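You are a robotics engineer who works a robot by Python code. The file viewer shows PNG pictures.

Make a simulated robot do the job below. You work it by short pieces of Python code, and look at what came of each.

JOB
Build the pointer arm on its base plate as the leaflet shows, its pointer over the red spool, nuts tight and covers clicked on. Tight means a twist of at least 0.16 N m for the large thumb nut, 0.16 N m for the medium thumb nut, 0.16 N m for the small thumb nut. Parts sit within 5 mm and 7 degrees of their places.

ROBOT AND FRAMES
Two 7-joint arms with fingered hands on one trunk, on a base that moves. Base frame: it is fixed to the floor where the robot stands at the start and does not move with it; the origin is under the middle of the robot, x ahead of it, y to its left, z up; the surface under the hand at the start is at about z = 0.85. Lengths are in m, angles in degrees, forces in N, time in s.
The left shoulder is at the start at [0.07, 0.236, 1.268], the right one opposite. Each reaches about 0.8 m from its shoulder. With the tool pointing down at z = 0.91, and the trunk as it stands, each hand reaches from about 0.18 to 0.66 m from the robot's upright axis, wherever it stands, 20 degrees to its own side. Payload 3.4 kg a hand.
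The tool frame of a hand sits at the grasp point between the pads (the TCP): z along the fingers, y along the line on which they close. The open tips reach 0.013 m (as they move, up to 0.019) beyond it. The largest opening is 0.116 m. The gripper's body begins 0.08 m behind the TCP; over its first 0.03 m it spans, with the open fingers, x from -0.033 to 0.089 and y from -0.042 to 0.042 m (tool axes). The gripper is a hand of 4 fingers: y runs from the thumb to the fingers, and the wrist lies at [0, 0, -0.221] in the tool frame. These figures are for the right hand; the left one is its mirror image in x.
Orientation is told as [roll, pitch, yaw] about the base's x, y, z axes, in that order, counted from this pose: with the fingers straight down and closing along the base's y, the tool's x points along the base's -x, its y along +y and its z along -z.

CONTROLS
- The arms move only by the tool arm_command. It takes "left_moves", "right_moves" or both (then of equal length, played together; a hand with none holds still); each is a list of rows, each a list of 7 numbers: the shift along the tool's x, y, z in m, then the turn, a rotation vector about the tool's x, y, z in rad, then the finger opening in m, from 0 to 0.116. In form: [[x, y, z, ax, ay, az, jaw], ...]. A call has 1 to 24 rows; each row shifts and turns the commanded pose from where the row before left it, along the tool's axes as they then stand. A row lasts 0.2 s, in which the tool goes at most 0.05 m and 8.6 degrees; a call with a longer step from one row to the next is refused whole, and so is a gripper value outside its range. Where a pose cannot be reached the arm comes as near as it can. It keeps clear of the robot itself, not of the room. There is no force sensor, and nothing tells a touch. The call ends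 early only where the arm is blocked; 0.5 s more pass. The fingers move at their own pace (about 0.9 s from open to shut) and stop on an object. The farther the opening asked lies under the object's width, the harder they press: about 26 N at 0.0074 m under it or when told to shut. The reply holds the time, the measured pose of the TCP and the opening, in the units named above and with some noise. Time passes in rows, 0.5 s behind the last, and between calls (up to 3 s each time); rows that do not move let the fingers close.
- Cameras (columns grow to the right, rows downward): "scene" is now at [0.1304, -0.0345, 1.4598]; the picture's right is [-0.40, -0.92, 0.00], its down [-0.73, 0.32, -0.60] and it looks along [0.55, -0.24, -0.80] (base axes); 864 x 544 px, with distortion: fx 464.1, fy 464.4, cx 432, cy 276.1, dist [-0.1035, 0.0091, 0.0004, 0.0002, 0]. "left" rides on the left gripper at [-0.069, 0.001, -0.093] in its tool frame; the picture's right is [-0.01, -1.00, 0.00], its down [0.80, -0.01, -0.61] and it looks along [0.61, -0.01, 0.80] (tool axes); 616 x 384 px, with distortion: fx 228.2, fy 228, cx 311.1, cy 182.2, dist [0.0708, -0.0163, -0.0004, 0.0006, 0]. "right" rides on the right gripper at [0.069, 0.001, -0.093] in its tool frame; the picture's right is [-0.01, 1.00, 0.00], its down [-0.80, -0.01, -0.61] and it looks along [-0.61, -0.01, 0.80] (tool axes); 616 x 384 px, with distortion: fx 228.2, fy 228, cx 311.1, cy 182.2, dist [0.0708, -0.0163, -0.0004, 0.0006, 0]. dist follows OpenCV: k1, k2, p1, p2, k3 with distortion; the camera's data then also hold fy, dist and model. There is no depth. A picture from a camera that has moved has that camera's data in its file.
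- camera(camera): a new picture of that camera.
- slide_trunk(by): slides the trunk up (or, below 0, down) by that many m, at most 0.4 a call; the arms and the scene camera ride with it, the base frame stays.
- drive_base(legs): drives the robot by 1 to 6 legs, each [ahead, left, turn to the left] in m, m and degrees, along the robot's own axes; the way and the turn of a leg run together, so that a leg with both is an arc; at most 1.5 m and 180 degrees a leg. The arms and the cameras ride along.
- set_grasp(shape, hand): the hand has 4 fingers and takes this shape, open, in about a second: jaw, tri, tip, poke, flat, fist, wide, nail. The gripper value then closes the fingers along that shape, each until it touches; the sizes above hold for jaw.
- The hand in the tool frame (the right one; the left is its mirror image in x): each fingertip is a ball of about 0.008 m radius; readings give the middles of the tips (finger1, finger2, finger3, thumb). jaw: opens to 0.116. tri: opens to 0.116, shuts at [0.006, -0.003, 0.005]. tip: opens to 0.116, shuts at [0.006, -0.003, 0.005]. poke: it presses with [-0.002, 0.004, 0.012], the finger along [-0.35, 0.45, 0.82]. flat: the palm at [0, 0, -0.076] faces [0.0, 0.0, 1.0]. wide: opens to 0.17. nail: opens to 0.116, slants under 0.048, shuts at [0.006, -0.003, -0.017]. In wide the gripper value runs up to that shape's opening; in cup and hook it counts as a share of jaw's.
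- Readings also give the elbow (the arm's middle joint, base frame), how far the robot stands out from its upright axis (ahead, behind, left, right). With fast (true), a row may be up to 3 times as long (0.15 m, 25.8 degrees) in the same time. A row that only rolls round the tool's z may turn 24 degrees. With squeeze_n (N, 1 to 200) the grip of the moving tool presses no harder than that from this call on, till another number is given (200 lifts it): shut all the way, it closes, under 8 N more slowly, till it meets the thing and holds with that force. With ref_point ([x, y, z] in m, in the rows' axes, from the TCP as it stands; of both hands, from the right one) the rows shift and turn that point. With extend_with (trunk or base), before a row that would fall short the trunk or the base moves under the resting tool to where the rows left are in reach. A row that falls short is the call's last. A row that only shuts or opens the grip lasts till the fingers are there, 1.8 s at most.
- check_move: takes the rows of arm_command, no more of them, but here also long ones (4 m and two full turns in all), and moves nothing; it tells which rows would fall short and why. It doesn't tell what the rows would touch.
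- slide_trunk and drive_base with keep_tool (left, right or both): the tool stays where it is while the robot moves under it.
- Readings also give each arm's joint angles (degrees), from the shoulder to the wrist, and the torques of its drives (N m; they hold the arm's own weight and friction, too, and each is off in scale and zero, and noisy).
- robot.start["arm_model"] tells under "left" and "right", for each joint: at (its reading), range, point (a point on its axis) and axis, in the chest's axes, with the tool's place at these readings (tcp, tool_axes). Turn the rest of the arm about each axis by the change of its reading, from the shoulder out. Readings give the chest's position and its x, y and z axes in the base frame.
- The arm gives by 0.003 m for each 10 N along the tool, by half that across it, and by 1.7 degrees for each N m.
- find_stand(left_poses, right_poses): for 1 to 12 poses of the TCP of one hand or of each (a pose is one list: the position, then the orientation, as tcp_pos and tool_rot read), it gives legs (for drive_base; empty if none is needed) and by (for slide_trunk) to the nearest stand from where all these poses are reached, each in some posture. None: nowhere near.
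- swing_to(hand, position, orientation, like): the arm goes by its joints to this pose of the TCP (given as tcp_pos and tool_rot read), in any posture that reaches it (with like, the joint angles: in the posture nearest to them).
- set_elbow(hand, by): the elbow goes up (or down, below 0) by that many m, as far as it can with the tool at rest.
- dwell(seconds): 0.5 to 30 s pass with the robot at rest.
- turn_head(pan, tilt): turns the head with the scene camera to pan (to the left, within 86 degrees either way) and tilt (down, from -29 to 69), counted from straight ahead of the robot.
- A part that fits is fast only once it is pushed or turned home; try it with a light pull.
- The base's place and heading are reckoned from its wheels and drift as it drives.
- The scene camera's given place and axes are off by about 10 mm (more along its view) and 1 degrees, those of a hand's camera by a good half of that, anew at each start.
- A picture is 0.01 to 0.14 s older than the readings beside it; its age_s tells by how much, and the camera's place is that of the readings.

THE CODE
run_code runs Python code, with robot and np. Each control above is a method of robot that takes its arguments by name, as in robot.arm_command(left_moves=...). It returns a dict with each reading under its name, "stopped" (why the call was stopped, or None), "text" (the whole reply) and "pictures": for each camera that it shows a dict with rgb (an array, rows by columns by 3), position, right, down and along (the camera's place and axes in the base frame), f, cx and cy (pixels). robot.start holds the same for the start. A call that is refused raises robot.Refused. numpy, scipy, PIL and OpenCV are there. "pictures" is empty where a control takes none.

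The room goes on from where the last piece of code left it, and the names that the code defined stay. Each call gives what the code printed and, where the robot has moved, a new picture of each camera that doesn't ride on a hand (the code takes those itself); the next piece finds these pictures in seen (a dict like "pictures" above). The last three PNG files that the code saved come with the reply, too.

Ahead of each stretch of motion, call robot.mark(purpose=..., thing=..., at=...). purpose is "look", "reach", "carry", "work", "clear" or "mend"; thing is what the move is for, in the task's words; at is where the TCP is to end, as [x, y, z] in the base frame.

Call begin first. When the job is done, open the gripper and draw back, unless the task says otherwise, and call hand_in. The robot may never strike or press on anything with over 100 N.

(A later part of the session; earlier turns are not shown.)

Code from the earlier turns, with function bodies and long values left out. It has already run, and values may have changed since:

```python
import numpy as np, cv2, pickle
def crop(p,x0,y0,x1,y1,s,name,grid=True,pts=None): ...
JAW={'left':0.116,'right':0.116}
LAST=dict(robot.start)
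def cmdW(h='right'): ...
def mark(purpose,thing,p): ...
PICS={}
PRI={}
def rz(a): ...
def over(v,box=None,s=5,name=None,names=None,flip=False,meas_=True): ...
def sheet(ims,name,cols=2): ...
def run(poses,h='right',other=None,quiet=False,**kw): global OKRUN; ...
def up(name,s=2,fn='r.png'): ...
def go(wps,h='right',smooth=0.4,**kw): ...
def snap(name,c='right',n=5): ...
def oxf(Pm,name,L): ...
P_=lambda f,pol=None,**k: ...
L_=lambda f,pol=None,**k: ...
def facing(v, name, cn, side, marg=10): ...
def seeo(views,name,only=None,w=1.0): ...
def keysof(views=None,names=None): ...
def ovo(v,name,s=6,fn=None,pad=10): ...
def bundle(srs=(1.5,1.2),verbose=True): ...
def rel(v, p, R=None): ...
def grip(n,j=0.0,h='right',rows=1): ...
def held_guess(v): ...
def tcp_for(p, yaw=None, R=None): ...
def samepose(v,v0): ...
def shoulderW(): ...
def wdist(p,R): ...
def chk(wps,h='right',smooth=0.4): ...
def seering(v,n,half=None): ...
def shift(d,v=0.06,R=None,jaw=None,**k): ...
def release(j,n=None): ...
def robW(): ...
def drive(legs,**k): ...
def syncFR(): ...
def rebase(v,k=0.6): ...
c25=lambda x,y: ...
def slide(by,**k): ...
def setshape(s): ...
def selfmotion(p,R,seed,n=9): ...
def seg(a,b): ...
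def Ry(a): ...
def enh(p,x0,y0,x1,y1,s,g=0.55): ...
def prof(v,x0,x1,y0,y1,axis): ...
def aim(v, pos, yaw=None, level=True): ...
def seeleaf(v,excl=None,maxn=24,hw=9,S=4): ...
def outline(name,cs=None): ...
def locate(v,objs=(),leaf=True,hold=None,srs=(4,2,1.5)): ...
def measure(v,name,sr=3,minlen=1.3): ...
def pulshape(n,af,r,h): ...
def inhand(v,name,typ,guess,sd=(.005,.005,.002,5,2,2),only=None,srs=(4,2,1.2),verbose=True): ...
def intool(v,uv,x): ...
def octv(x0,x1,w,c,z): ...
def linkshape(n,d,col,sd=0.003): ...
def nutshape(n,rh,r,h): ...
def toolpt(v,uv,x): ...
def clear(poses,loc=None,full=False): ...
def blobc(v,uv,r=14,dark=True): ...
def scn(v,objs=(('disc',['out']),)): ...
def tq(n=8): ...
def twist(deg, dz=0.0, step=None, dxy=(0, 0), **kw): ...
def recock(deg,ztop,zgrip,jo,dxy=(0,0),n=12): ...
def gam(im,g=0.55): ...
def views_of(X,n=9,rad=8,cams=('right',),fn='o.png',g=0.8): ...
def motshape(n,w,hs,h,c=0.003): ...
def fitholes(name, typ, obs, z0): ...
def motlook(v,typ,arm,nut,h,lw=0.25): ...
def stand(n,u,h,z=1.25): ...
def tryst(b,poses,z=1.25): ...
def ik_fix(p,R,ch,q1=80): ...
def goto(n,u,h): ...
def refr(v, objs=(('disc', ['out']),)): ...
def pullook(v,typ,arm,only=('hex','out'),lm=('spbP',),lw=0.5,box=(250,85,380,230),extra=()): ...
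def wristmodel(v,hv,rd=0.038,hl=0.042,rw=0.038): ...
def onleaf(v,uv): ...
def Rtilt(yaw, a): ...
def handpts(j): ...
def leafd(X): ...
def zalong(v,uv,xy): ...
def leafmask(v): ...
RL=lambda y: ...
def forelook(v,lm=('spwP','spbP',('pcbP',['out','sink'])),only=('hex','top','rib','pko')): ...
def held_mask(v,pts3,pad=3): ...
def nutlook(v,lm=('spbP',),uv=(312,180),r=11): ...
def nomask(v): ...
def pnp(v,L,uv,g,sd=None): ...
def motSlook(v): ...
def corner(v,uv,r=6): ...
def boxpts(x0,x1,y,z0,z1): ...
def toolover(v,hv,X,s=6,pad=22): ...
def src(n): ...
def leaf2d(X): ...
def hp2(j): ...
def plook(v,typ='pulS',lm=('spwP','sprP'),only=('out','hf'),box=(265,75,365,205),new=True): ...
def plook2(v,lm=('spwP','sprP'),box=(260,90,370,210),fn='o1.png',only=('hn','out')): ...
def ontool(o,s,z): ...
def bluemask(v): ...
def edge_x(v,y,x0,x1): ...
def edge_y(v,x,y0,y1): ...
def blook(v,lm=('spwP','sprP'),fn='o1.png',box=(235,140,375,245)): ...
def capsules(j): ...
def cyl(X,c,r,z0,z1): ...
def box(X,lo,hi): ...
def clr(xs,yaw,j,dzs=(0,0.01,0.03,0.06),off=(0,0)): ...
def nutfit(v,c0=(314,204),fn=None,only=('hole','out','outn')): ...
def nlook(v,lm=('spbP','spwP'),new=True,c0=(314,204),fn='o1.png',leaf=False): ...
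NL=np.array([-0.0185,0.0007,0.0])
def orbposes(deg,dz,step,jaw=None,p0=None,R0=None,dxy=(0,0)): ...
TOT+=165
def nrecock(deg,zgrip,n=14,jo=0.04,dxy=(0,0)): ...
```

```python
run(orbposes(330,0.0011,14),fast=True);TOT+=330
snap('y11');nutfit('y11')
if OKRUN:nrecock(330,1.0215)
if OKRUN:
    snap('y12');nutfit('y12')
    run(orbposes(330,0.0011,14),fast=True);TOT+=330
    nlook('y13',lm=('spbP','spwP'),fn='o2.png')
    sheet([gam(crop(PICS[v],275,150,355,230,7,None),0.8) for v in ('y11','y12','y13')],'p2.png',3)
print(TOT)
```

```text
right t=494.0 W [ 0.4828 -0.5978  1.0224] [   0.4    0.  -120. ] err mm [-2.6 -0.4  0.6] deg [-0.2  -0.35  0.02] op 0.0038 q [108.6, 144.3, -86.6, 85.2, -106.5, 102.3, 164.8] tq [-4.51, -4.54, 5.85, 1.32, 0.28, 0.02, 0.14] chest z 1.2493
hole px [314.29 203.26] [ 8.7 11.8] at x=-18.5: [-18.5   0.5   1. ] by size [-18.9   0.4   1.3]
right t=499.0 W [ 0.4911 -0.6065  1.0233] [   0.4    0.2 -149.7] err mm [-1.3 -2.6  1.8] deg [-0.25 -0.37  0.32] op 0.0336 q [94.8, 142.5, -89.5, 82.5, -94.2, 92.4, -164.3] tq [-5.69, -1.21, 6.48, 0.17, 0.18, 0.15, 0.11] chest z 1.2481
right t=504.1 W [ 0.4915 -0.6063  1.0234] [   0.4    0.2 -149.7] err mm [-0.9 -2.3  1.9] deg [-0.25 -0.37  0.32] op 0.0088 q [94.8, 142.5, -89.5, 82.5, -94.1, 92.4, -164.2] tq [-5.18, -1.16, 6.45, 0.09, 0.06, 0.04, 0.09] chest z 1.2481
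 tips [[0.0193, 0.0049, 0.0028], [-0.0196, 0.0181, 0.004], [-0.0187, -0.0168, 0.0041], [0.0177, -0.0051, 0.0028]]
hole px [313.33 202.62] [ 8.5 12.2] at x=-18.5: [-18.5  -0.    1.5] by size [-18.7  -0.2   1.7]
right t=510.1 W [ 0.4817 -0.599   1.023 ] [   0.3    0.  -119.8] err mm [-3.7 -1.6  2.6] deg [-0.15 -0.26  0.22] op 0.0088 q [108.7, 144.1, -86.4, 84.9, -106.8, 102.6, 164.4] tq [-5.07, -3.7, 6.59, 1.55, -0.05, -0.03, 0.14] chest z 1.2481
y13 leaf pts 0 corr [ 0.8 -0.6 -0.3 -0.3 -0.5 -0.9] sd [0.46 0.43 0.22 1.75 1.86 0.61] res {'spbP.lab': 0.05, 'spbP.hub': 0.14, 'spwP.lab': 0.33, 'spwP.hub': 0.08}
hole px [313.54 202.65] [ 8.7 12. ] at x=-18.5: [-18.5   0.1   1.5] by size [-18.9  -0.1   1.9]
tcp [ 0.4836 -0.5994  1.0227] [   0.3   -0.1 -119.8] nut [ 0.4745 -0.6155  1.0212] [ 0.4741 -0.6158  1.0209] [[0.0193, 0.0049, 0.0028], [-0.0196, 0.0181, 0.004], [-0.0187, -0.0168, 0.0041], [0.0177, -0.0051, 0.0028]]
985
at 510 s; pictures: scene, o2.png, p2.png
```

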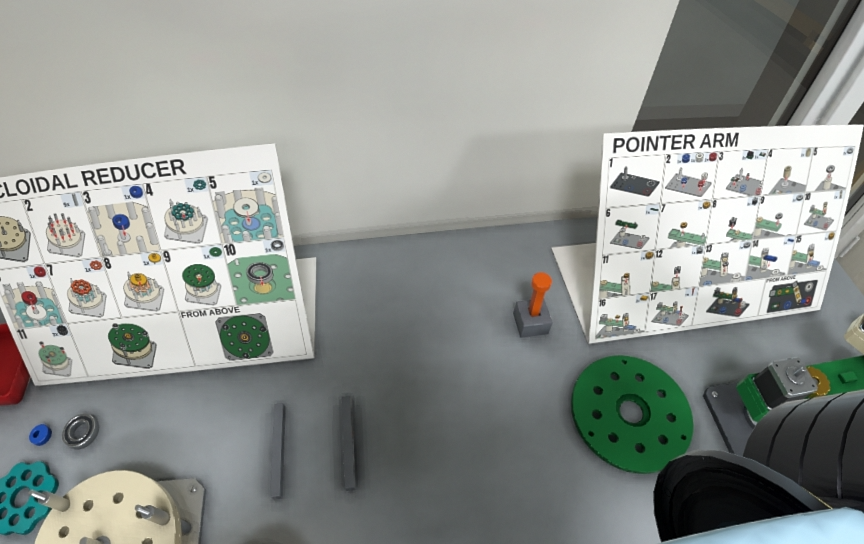

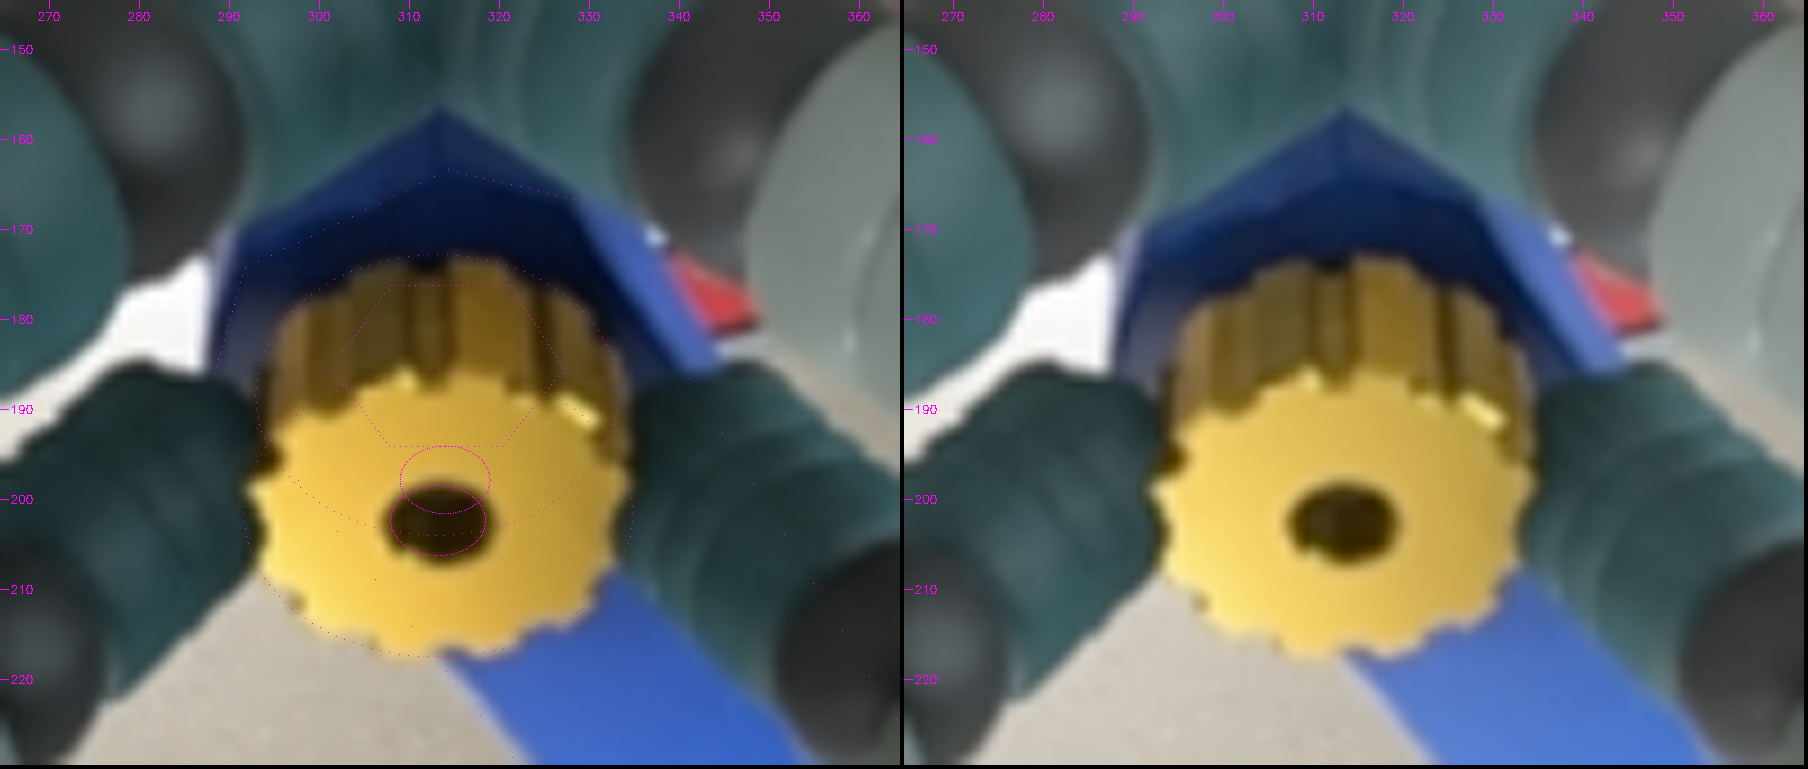

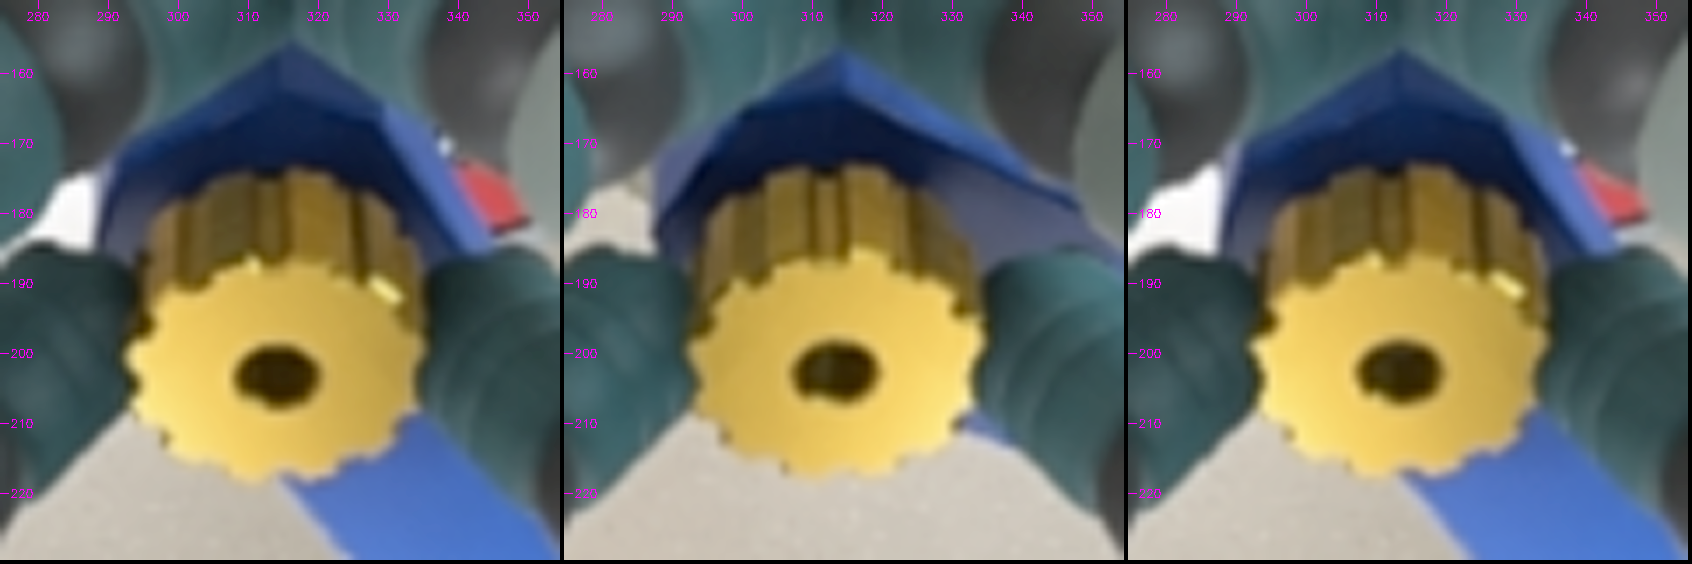

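```python
nrecock(330,1.0198)
if OKRUN:
    snap('y14');nutfit('y14')
    run(orbposes(330,0.0009,14),fast=True);TOT+=330
    nlook('y15',lm=('spbP','spwP'),fn='o1.png')
    sheet([gam(crop(PICS[v],275,150,355,230,7,None),0.8) for v in ('y13','y14','y15')],'p1.png',3)
print(TOT)
```

```text
right t=517.5 W [ 0.4901 -0.6054  1.0226] [   0.6    0.4 -149.7] err mm [-2.3 -1.4  2.8] deg [-0.32 -0.65  0.32] op 0.0348 q [96.1, 142.7, -90.1, 82.6, -95.0, 92.2, -164.3] tq [-4.93, -1.93, 6.33, 0.0, 0.16, 0.07, 0.13] chest z 1.2521
right t=522.6 W [ 0.4903 -0.6055  1.0225] [   0.6    0.4 -149.7] err mm [-2.1 -1.5  2.7] deg [-0.32 -0.65  0.32] op 0.0091 q [96.1, 142.7, -90.1, 82.6, -95.0, 92.2, -164.3] tq [-5.43, -1.39, 6.36, 0.0, 0.07, 0.09, 0.1] chest z 1.2521
 tips [[0.0192, 0.0058, 0.0031], [-0.0188, 0.0175, 0.0042], [-0.0195, -0.0183, 0.0041], [0.018, -0.0053, 0.0033]]
hole px [311.06 203.91] [ 8.6 11.9] at x=-18.5: [-18.5  -1.4   0.4] by size [-19.5  -1.5   1.6]
right t=528.6 W [ 0.4823 -0.5999  1.0214] [   0.4    0.2 -119.6] err mm [-3.1 -2.4  2.5] deg [-0.03 -0.45  0.42] op 0.009 q [109.2, 144.1, -86.3, 84.9, -107.0, 102.8, 164.2] tq [-5.18, -3.34, 6.51, 1.34, -0.19, 0.18, 0.15] chest z 1.248
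y15 leaf pts 0 corr [-0.1 -1.3  0.5 -0.9 -0.7 -1.6] sd [0.46 0.43 0.22 1.74 1.86 0.61] res {'spbP.lab': 0.07, 'spbP.hub': 0.2, 'spwP.lab': 0.34, 'spwP.hub': 0.08}
hole px [311.1  203.75] [ 8.3 11.6] at x=-18.5: [-18.5  -1.3   0.6] by size [-19.3  -1.5   1.4]
tcp [ 0.4838 -0.5992  1.0223] [   0.5    0.3 -119.8] nut [ 0.4735 -0.6146  1.0216] [ 0.473  -0.6152  1.0208] [[0.0192, 0.0058, 0.0031], [-0.0188, 0.0175, 0.0042], [-0.0195, -0.0183, 0.0041], [0.018, -0.0053, 0.0033]]
1315
at 529 s; pictures: scene, o1.png, p1.png
```

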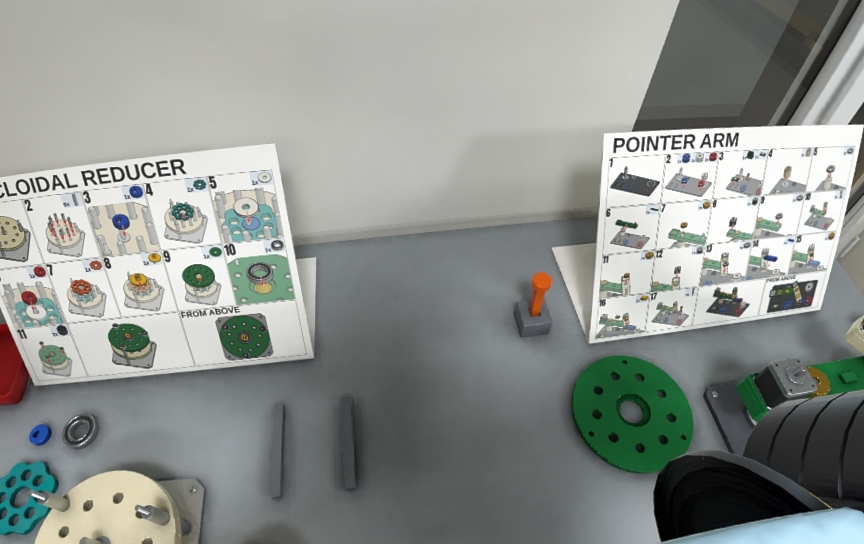

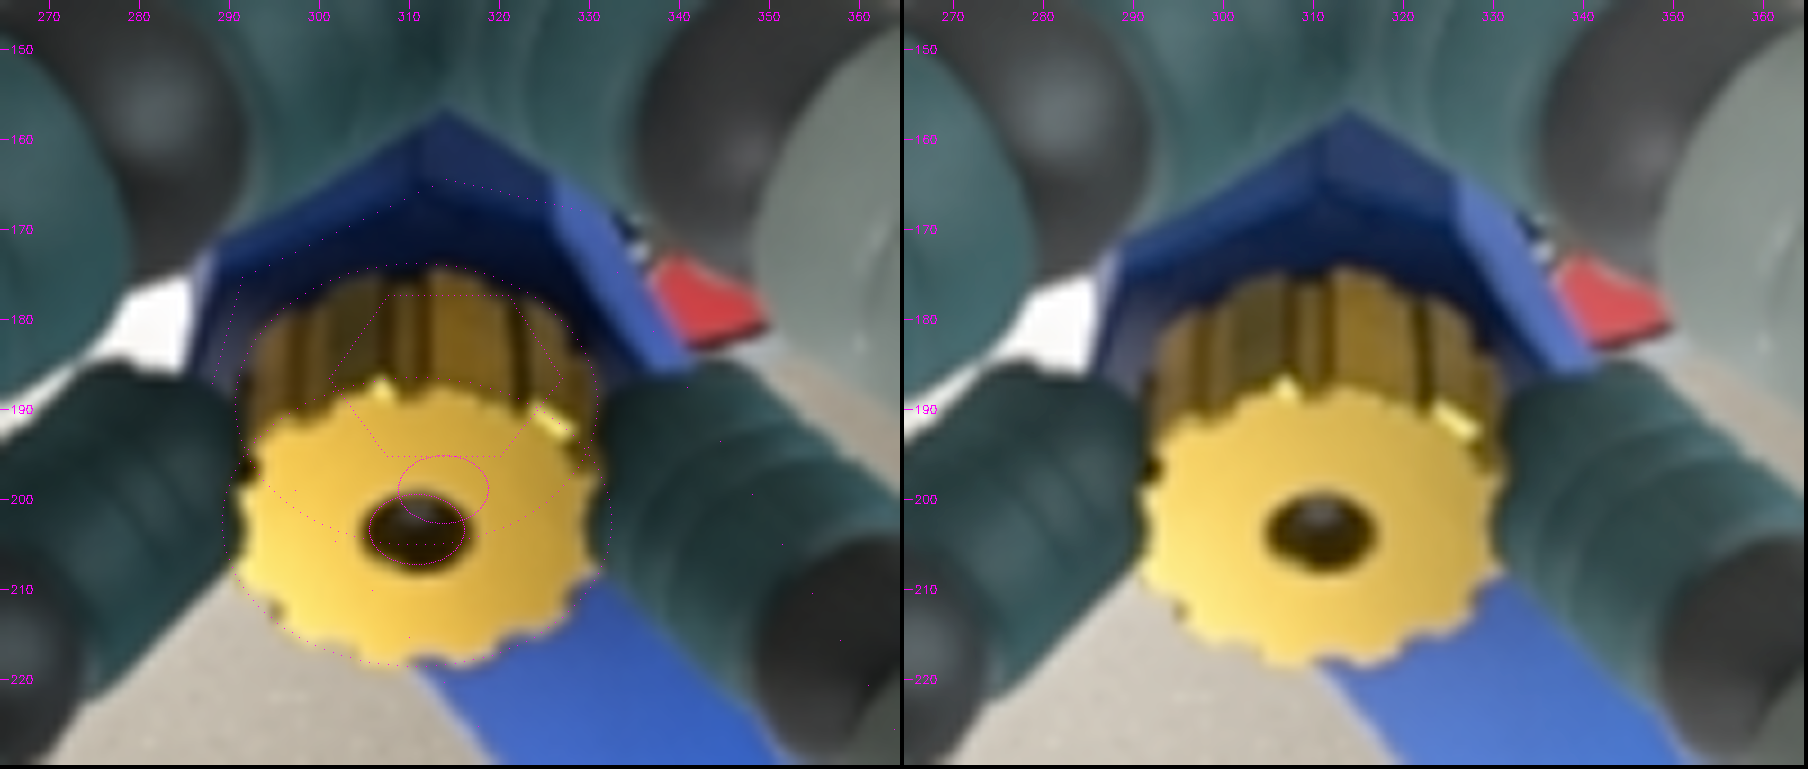

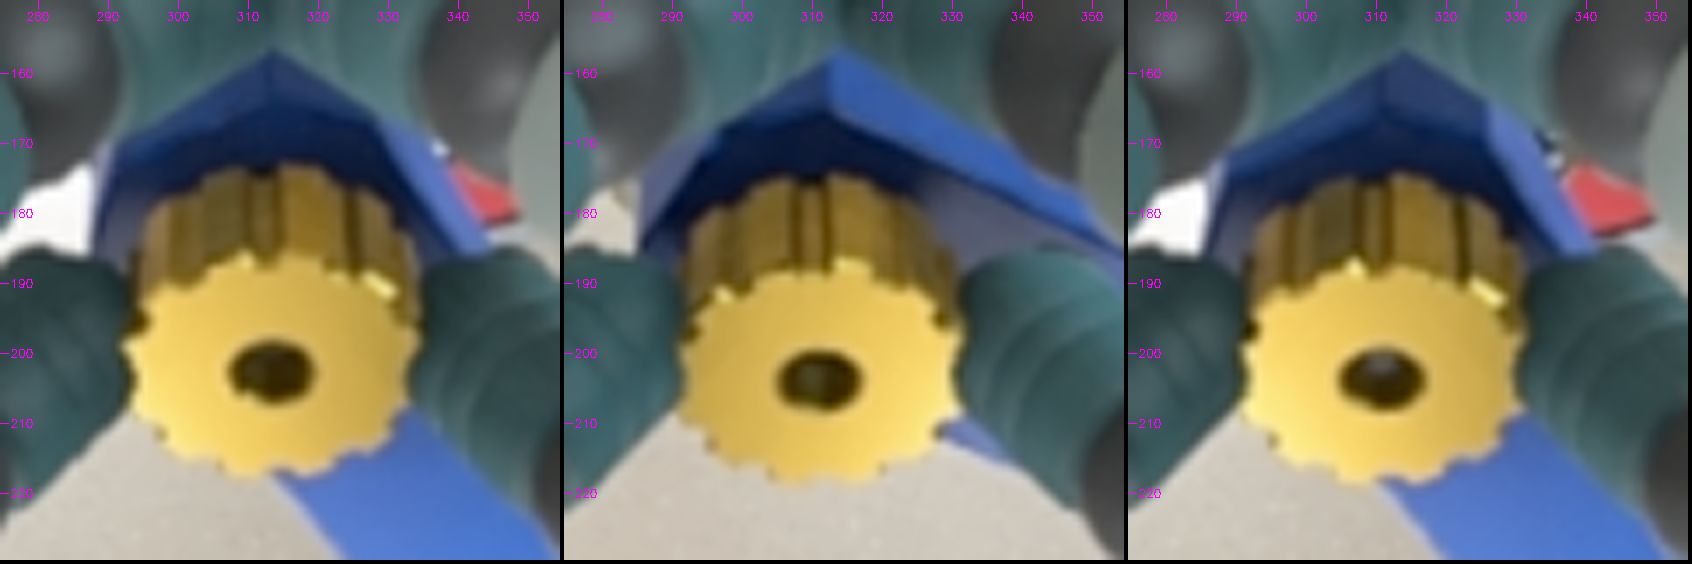

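```python
nrecock(240,1.0174,n=30)
def tqs(n=4):
    return np.mean([robot.camera(camera='right')['right_joint torques'][6] if False else LAST['right_joint torques'][6] for _ in range(1)])
if OKRUN:
    snap('y16');nutfit('y16')
    run(orbposes(84,0.0002,8.4));TOT+=84
    snap('y17');nutfit('y17')
    sheet([gam(crop(PICS[v],230,20,400,240,4,None),0.8) for v in ('y16','y17')],'p2.png',2)
print(TOT)
```

```text
right t=534.8 W [ 0.4827 -0.6312  1.0195] [ -0.1   0.3 120.4] err mm [-3.9 -1.7  2.1] deg [-0.21 -0.24  0.42] op 0.0343 q [96.7, 138.9, -89.4, 73.8, -96.2, 93.0, -79.6] tq [-4.63, -2.19, 5.98, 0.05, 0.12, 0.08, 0.06] chest z 1.2493
right t=540.0 W [ 0.4828 -0.6311  1.0193] [ -0.1   0.2 120.3] err mm [-3.8 -1.6  1.9] deg [-0.12 -0.19  0.32] op 0.0083 q [96.7, 138.9, -89.4, 73.8, -96.2, 93.0, -79.5] tq [-5.18, -1.55, 6.17, 0.3, 0.06, -0.04, 0.1] chest z 1.2493
 tips [[0.0184, 0.0051, 0.0027], [-0.0193, 0.0172, 0.0034], [-0.0188, -0.0165, 0.0042], [0.0178, -0.0052, 0.0025]]
hole px [313.64 202.7 ] [ 9.4 11.4] at x=-18.5: [-18.5   0.1   1.5] by size [-16.9   0.1  -0.4]
right t=543.1 W [ 0.4612 -0.6275  1.021 ] [-0.2 -0.2 36.2] err mm [-1.  -2.2  3.8] deg [-0.04 -0.28  0.22] op 0.0083 q [99.8, 142.5, -88.4, 75.5, -99.1, 95.1, 2.4] tq [-6.17, -1.76, 6.39, 0.72, 0.07, 0.01, 0.16] chest z 1.2517
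hole px [313.33 203.28] [ 7.1 11.8] at x=-18.5: [-18.5  -0.    1. ] by size [-17.3  -0.3  -0.1]
1399
at 543 s; pictures: scene, p2.png
```

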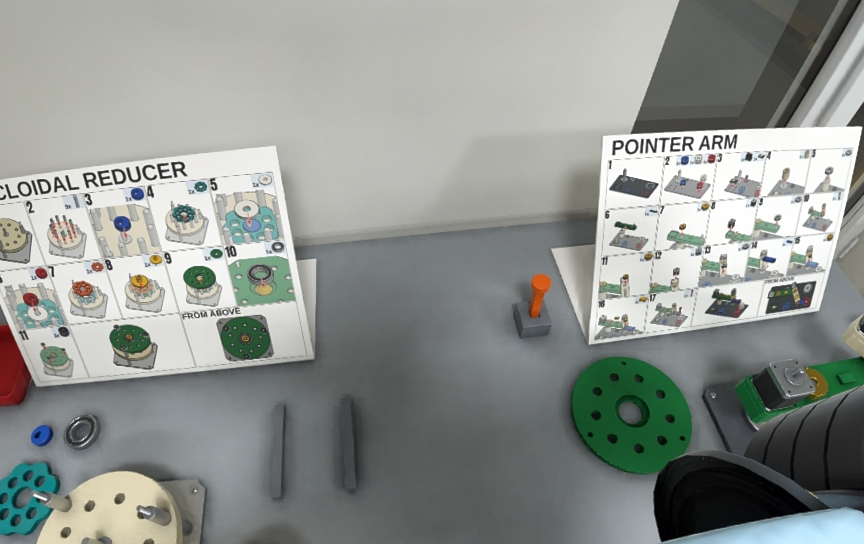

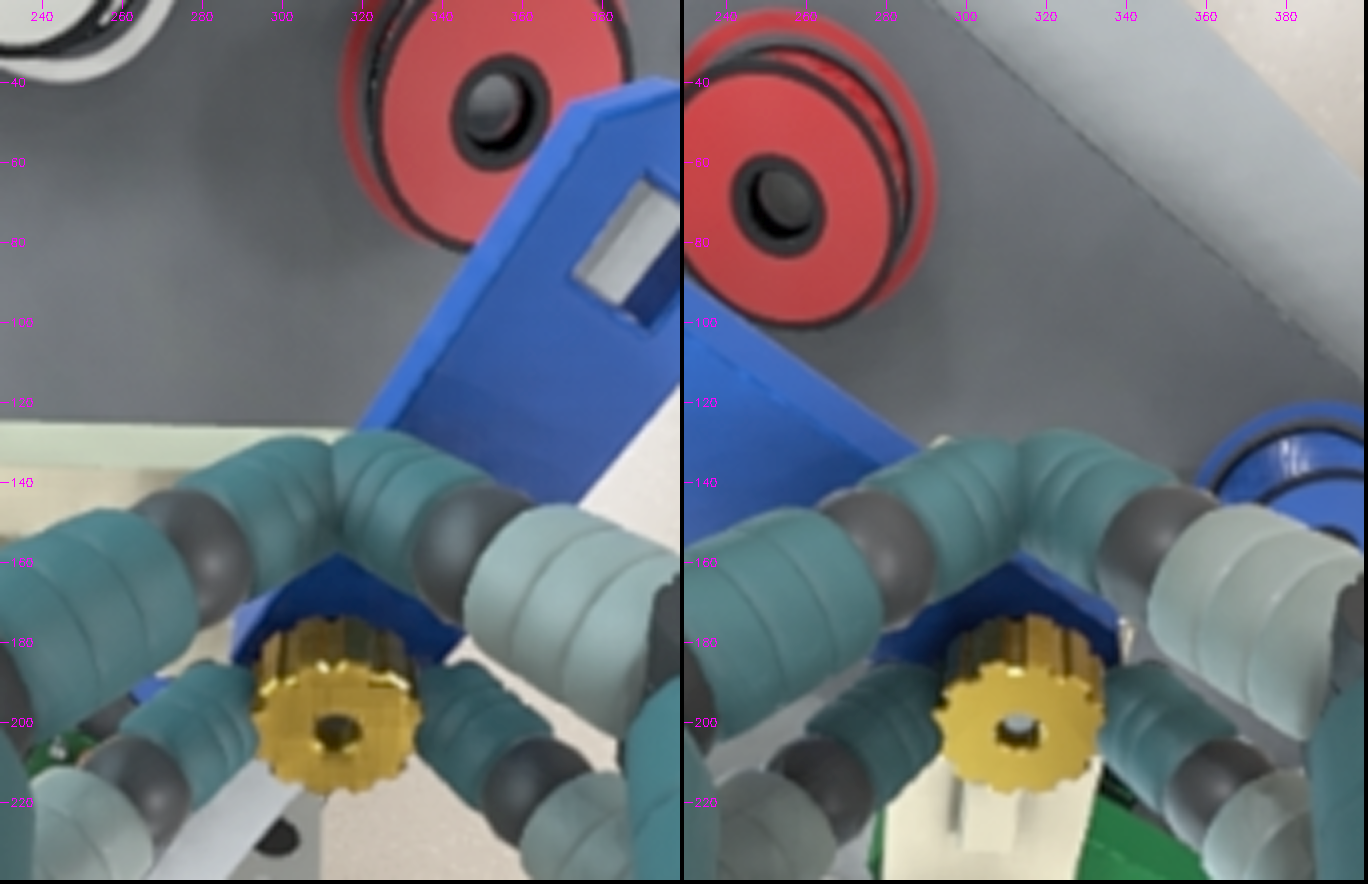

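```python
names=[]
for i,(deg,dz) in enumerate(((25,0.001),(16,0.0003),(16,0),(16,0),(16,0))):
    run(orbposes(deg,dz,8.4));TOT+=deg
    v='y18_%d'%i;snap(v);names.append(v);print(TOT,PICS[v]['read']['right_joint torques'][6],LAST['right_fingertips'])
    if LAST['right_joint torques'][6]>0.3 or not OKRUN:break
sheet([gam(crop(PICS[v],275,150,355,230,6,None),0.8) for v in ['y17']+names],'o2.png',3)
```

```text
right t=546.7 W [ 0.4569 -0.6191  1.02  ] [ 0.  -0.4 11.6] err mm [-1.8 -1.1  3.8] deg [ 0.08 -0.39  0.62] op 0.0084 q [100.3, 144.4, -88.0, 78.5, -99.6, 96.0, 28.1] tq [-5.79, -2.86, 6.09, 0.27, 0.06, -0.15, 0.18] chest z 1.2494
1424 0.18 [[0.0184, 0.0051, 0.0027], [-0.0193, 0.0172, 0.0034], [-0.0188, -0.0165, 0.0042], [0.0178, -0.0052, 0.0025]]
right t=548.1 W [ 0.4559 -0.6125  1.0193] [ 0.1 -0.6 -4.2] err mm [-2.3  0.4  3.4] deg [ 0.05 -0.61  0.82] op 0.0084 q [101.3, 145.7, -87.4, 80.8, -100.3, 96.8, 44.6] tq [-5.72, -2.78, 6.45, 0.17, -0.04, -0.19, 0.4] chest z 1.2483
1440 0.4 [[0.0184, 0.0051, 0.0027], [-0.0193, 0.0172, 0.0034], [-0.0188, -0.0165, 0.0042], [0.0178, -0.0052, 0.0025]]
at 548 s; pictures: scene, o2.png
```

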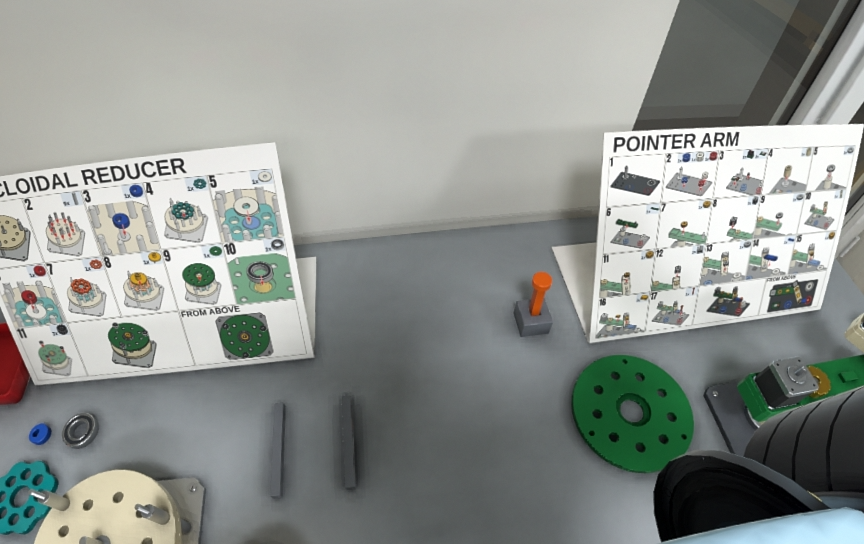

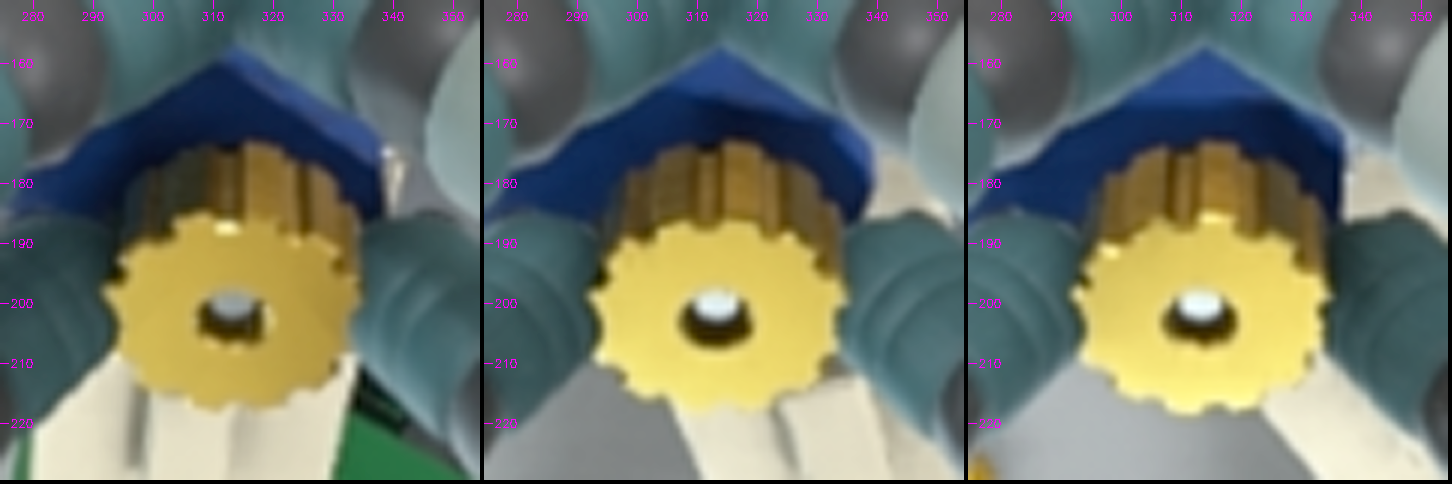

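```python
run(orbposes(12,0,6));TOT+=12
v='y19';snap(v);print(TOT,PICS[v]['read']['right_joint torques'][6],LAST['right_fingertips'])
sheet([gam(crop(PICS[v],275,150,355,230,7,None),0.8) for v in ['y18_0','y18_1','y19']],'o1.png',3)
up('y19',2,'p1.png')
```

```text
right t=551.4 W [ 0.4583 -0.6097  1.0206] [  0.3  -0.4 -16.4] err mm [-0.5 -0.6  4.7] deg [ 0.17 -0.47  0.62] op 0.008 q [101.3, 145.9, -87.4, 81.4, -100.2, 97.0, 57.3] tq [-6.41, -2.29, 6.66, -0.35, -0.52, -0.06, 0.29] chest z 1.248
1452 0.29 [[0.0184, 0.0051, 0.0027], [-0.0193, 0.0172, 0.0034], [-0.0192, -0.0152, 0.0037], [0.0178, -0.0052, 0.0025]]
at 552 s; pictures: scene, o1.png, p1.png
```

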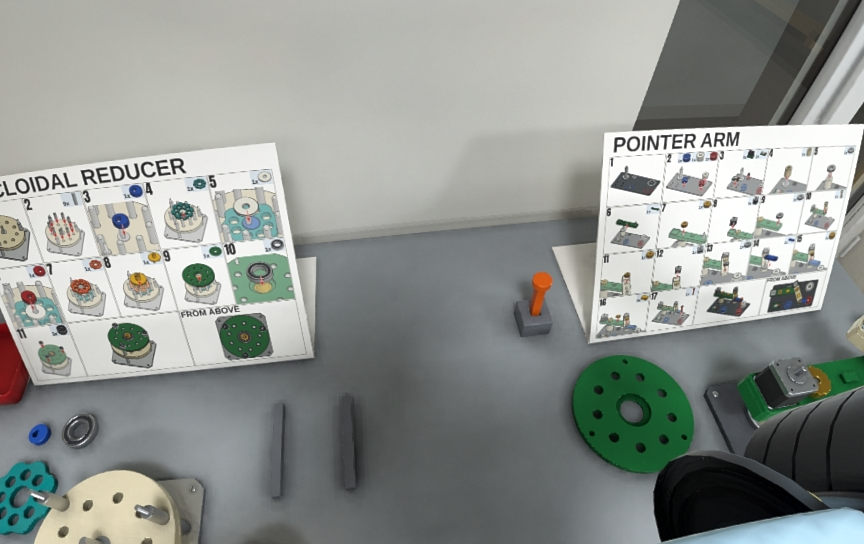

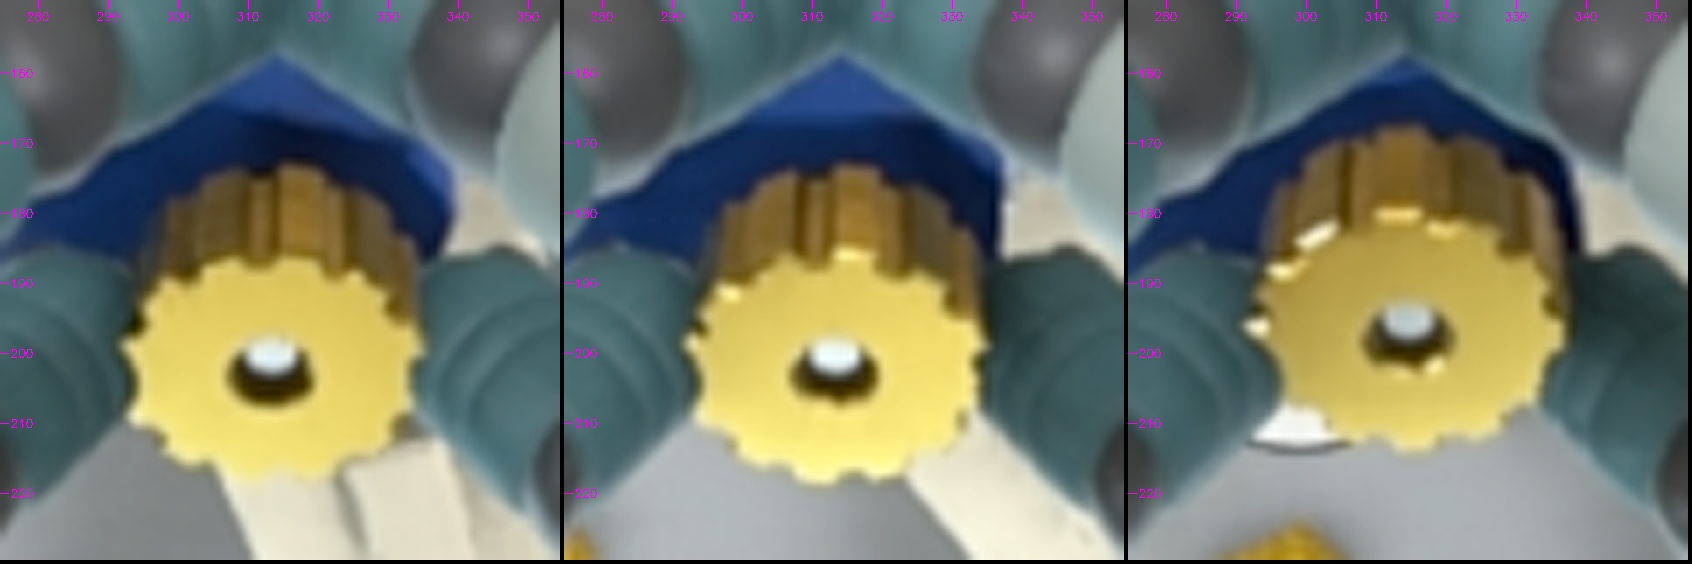

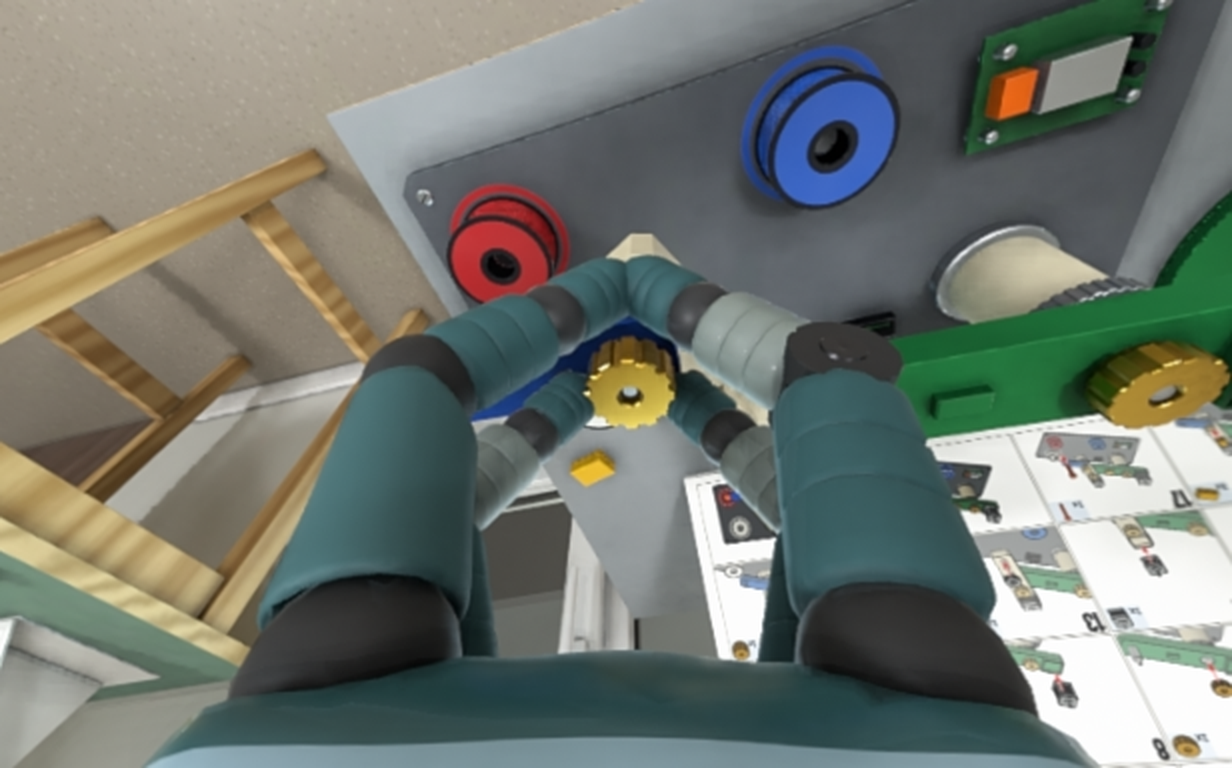

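```python
mark('clear','small thumb nut',cmdW()[0]+[0,0,0.05])
release(0.042)
pc,Rc=cmdW()
go([(pc+[0,0,0.018],Rc,0.042,0.1),(pc+[0.004,0,0.052],Rc,0.042,0.16)],smooth=0.2)
v='y20';snap(v);PRI['v_'+v]=(np.zeros(6),np.array([.002]*6));locate(v,('spbP','sprP',('pcbP',['out'])),srs=(6,4,2,1.5))
over(v,(100,0,616,300),3,'o2.png',['bluP.sq','bluP.top','wend.top','foreP.rib','armP.rib','armP.top','sprP.lab','spbP.lab'],meas_=False)
```

```text
right t=554.0 W [ 0.461  -0.6101  1.0717] [  0.1  -0.6 -16.8] err mm [-1.9 -1.   3.8] deg [-0.08 -0.6   0.22] op 0.0432 q [97.6, 144.1, -79.7, 80.7, -98.2, 103.1, 58.0] tq [-6.36, -2.25, 6.38, 0.51, 0.18, 0.15, 0.07] chest z 1.248
y20 leaf pts 14 corr [ 0.5  1.2 -0.1 -0.   1.6  1.4] sd [0.16 0.28 0.2  0.8  0.58 0.37] res {'spbP.lab': 0.15, 'spbP.hub': 0.17, 'sprP.lab': 0.09, 'sprP.hub': 0.06, 'pcbP.out': 0.82, 'pt': 0.07}
at 554 s; pictures: scene, o2.png
```

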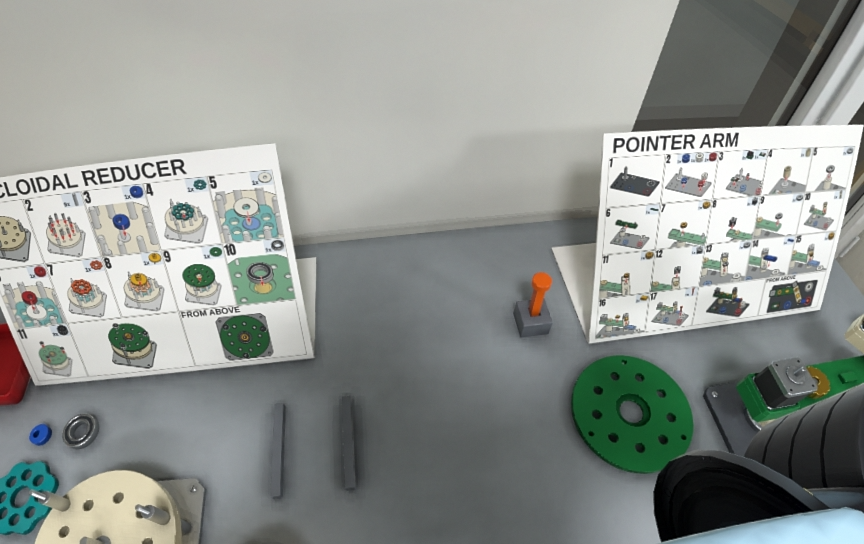

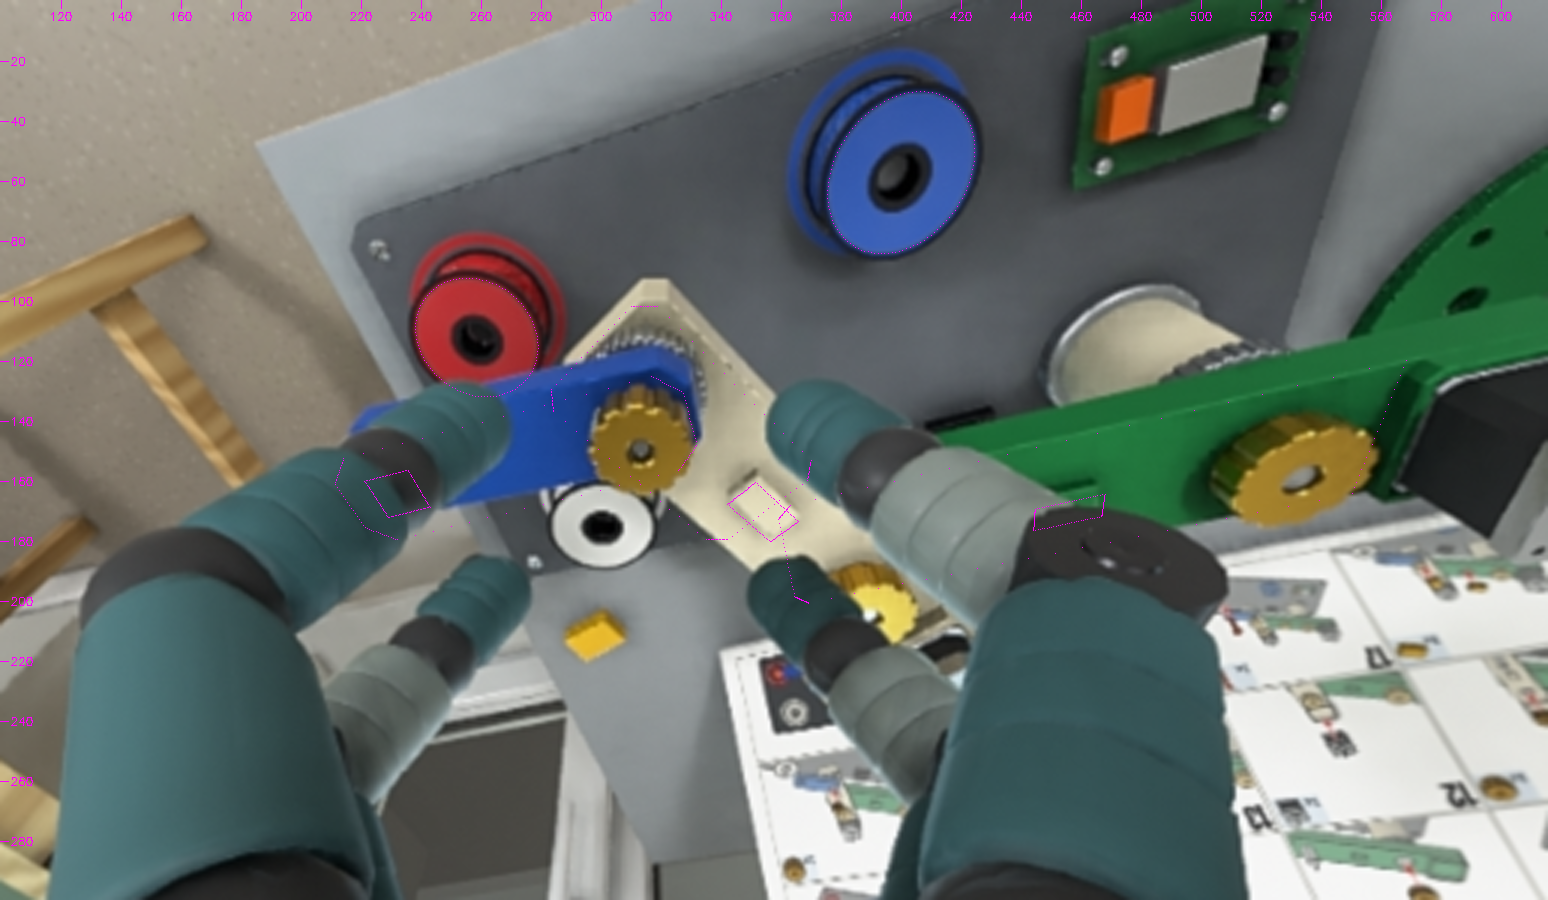

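```python
views_of([0.445,-0.01,0.86],n=9,rad=8,cams=('right','scene','left'),fn='p1.png')
views_of([0.68,-0.69,0.86],n=12,rad=9,cams=('right','scene','left'),fn='p2.png')
```

```text
[(0.186, 'g2'), (0.186, 'g3'), (0.211, 'g1'), (0.216, 'k3'), (0.219, 'k2'), (0.23, 'k1'), (0.275, 'j1'), (0.308, 'p1'), (0.335, 'S0'), (0.371, 'S9'), (0.372, 'S8'), (0.373, 'S7'), (0.4, 'm1'), (0.408, 's1'), (0.444, 'v0'), (0.497, 'm7'), (0.498, 'm6'), (0.502, 'm5'), (0.51, 'm4'), (0.512, 'L0'), (0.515, 'n16'), (0.52, 'n20'), (0.521, 'n15'), (0.542, 'n12'), (0.544, 'n9'), (0.544, 'n21'), (0.544, 'n22'), (0.551, 'R0'), (0.588, 'a3'), (0.616, 'L1'), (0.654, 'k18'), (0.686, 'L2'), (0.695, 'L3'), (0.709, 'y17'), (0.755, 'x7')]
[(0.208, 'w8'), (0.218, 'w7'), (0.232, 'w6'), (0.29, 'k18'), (0.292, 'k10'), (0.294, 'k12'), (0.294, 'k16'), (0.302, 'k19'), (0.319, 'x6'), (0.328, 'x5'), (0.331, 'x4'), (0.337, 'u9'), (0.338, 'u8'), (0.341, 'y9'), (0.341, 'y11'), (0.342, 'y13'), (0.342, 'y15'), (0.345, 'f0'), (0.348, 'x3'), (0.351, 'u7'), (0.355, 'u6'), (0.359, 'x7'), (0.371, 'u5'), (0.373, 't0'), (0.374, 'b3'), (0.374, 'u10'), (0.375, 'n19'), (0.398, 'y18_1'), (0.399, 'y19'), (0.412, 'n11'), (0.412, 'n18'), (0.413, 'n8'), (0.413, 'n14'), (0.413, 'S26'), (0.414, 'n5'), (0.416, 'n4'), (0.416, 'n10'), (0.416, 'n13'), (0.416, 'n17'), (0.417, 'n7'), (0.423, 'n3'), (0.434, 'y20'), (0.436, 'S33'), (0.436, 'S34'), (0.436, 'S35'), (0.437, 'S31'), (0.437, 'S32'), (0.437, 'S36'), (0.438, 'S27'), (0.438, 'S28'), (0.438, 'S29'), (0.438, 'S30'), (0.464, 'S17'), (0.464, 'S23'), (0.465, 'S10'), (0.465, 'S11'), (0.465, 'S12'), (0.465, 'S13'), (0.465, 'S15'), (0.465, 'S16'), (0.465, 'S18'), (0.465, 'S24'), (0.466, 'S14'), (0.466, 'S19'), (0.466, 'S20'), (0.466, 'S21'), (0.466, 'S22'), (0.47, 'S5'), (0.479, 'S1'), (0.48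, 'S2'), (0.48, 'S3'), (0.515, 'S6'), (0.519, 'S0'), (0.534, 'S9'), (0.535, 'S7'), (0.535, 'S8'), (0.596, 'R1'), (0.664, 'R0')]
at 554 s; pictures: p1.png, p2.png
```

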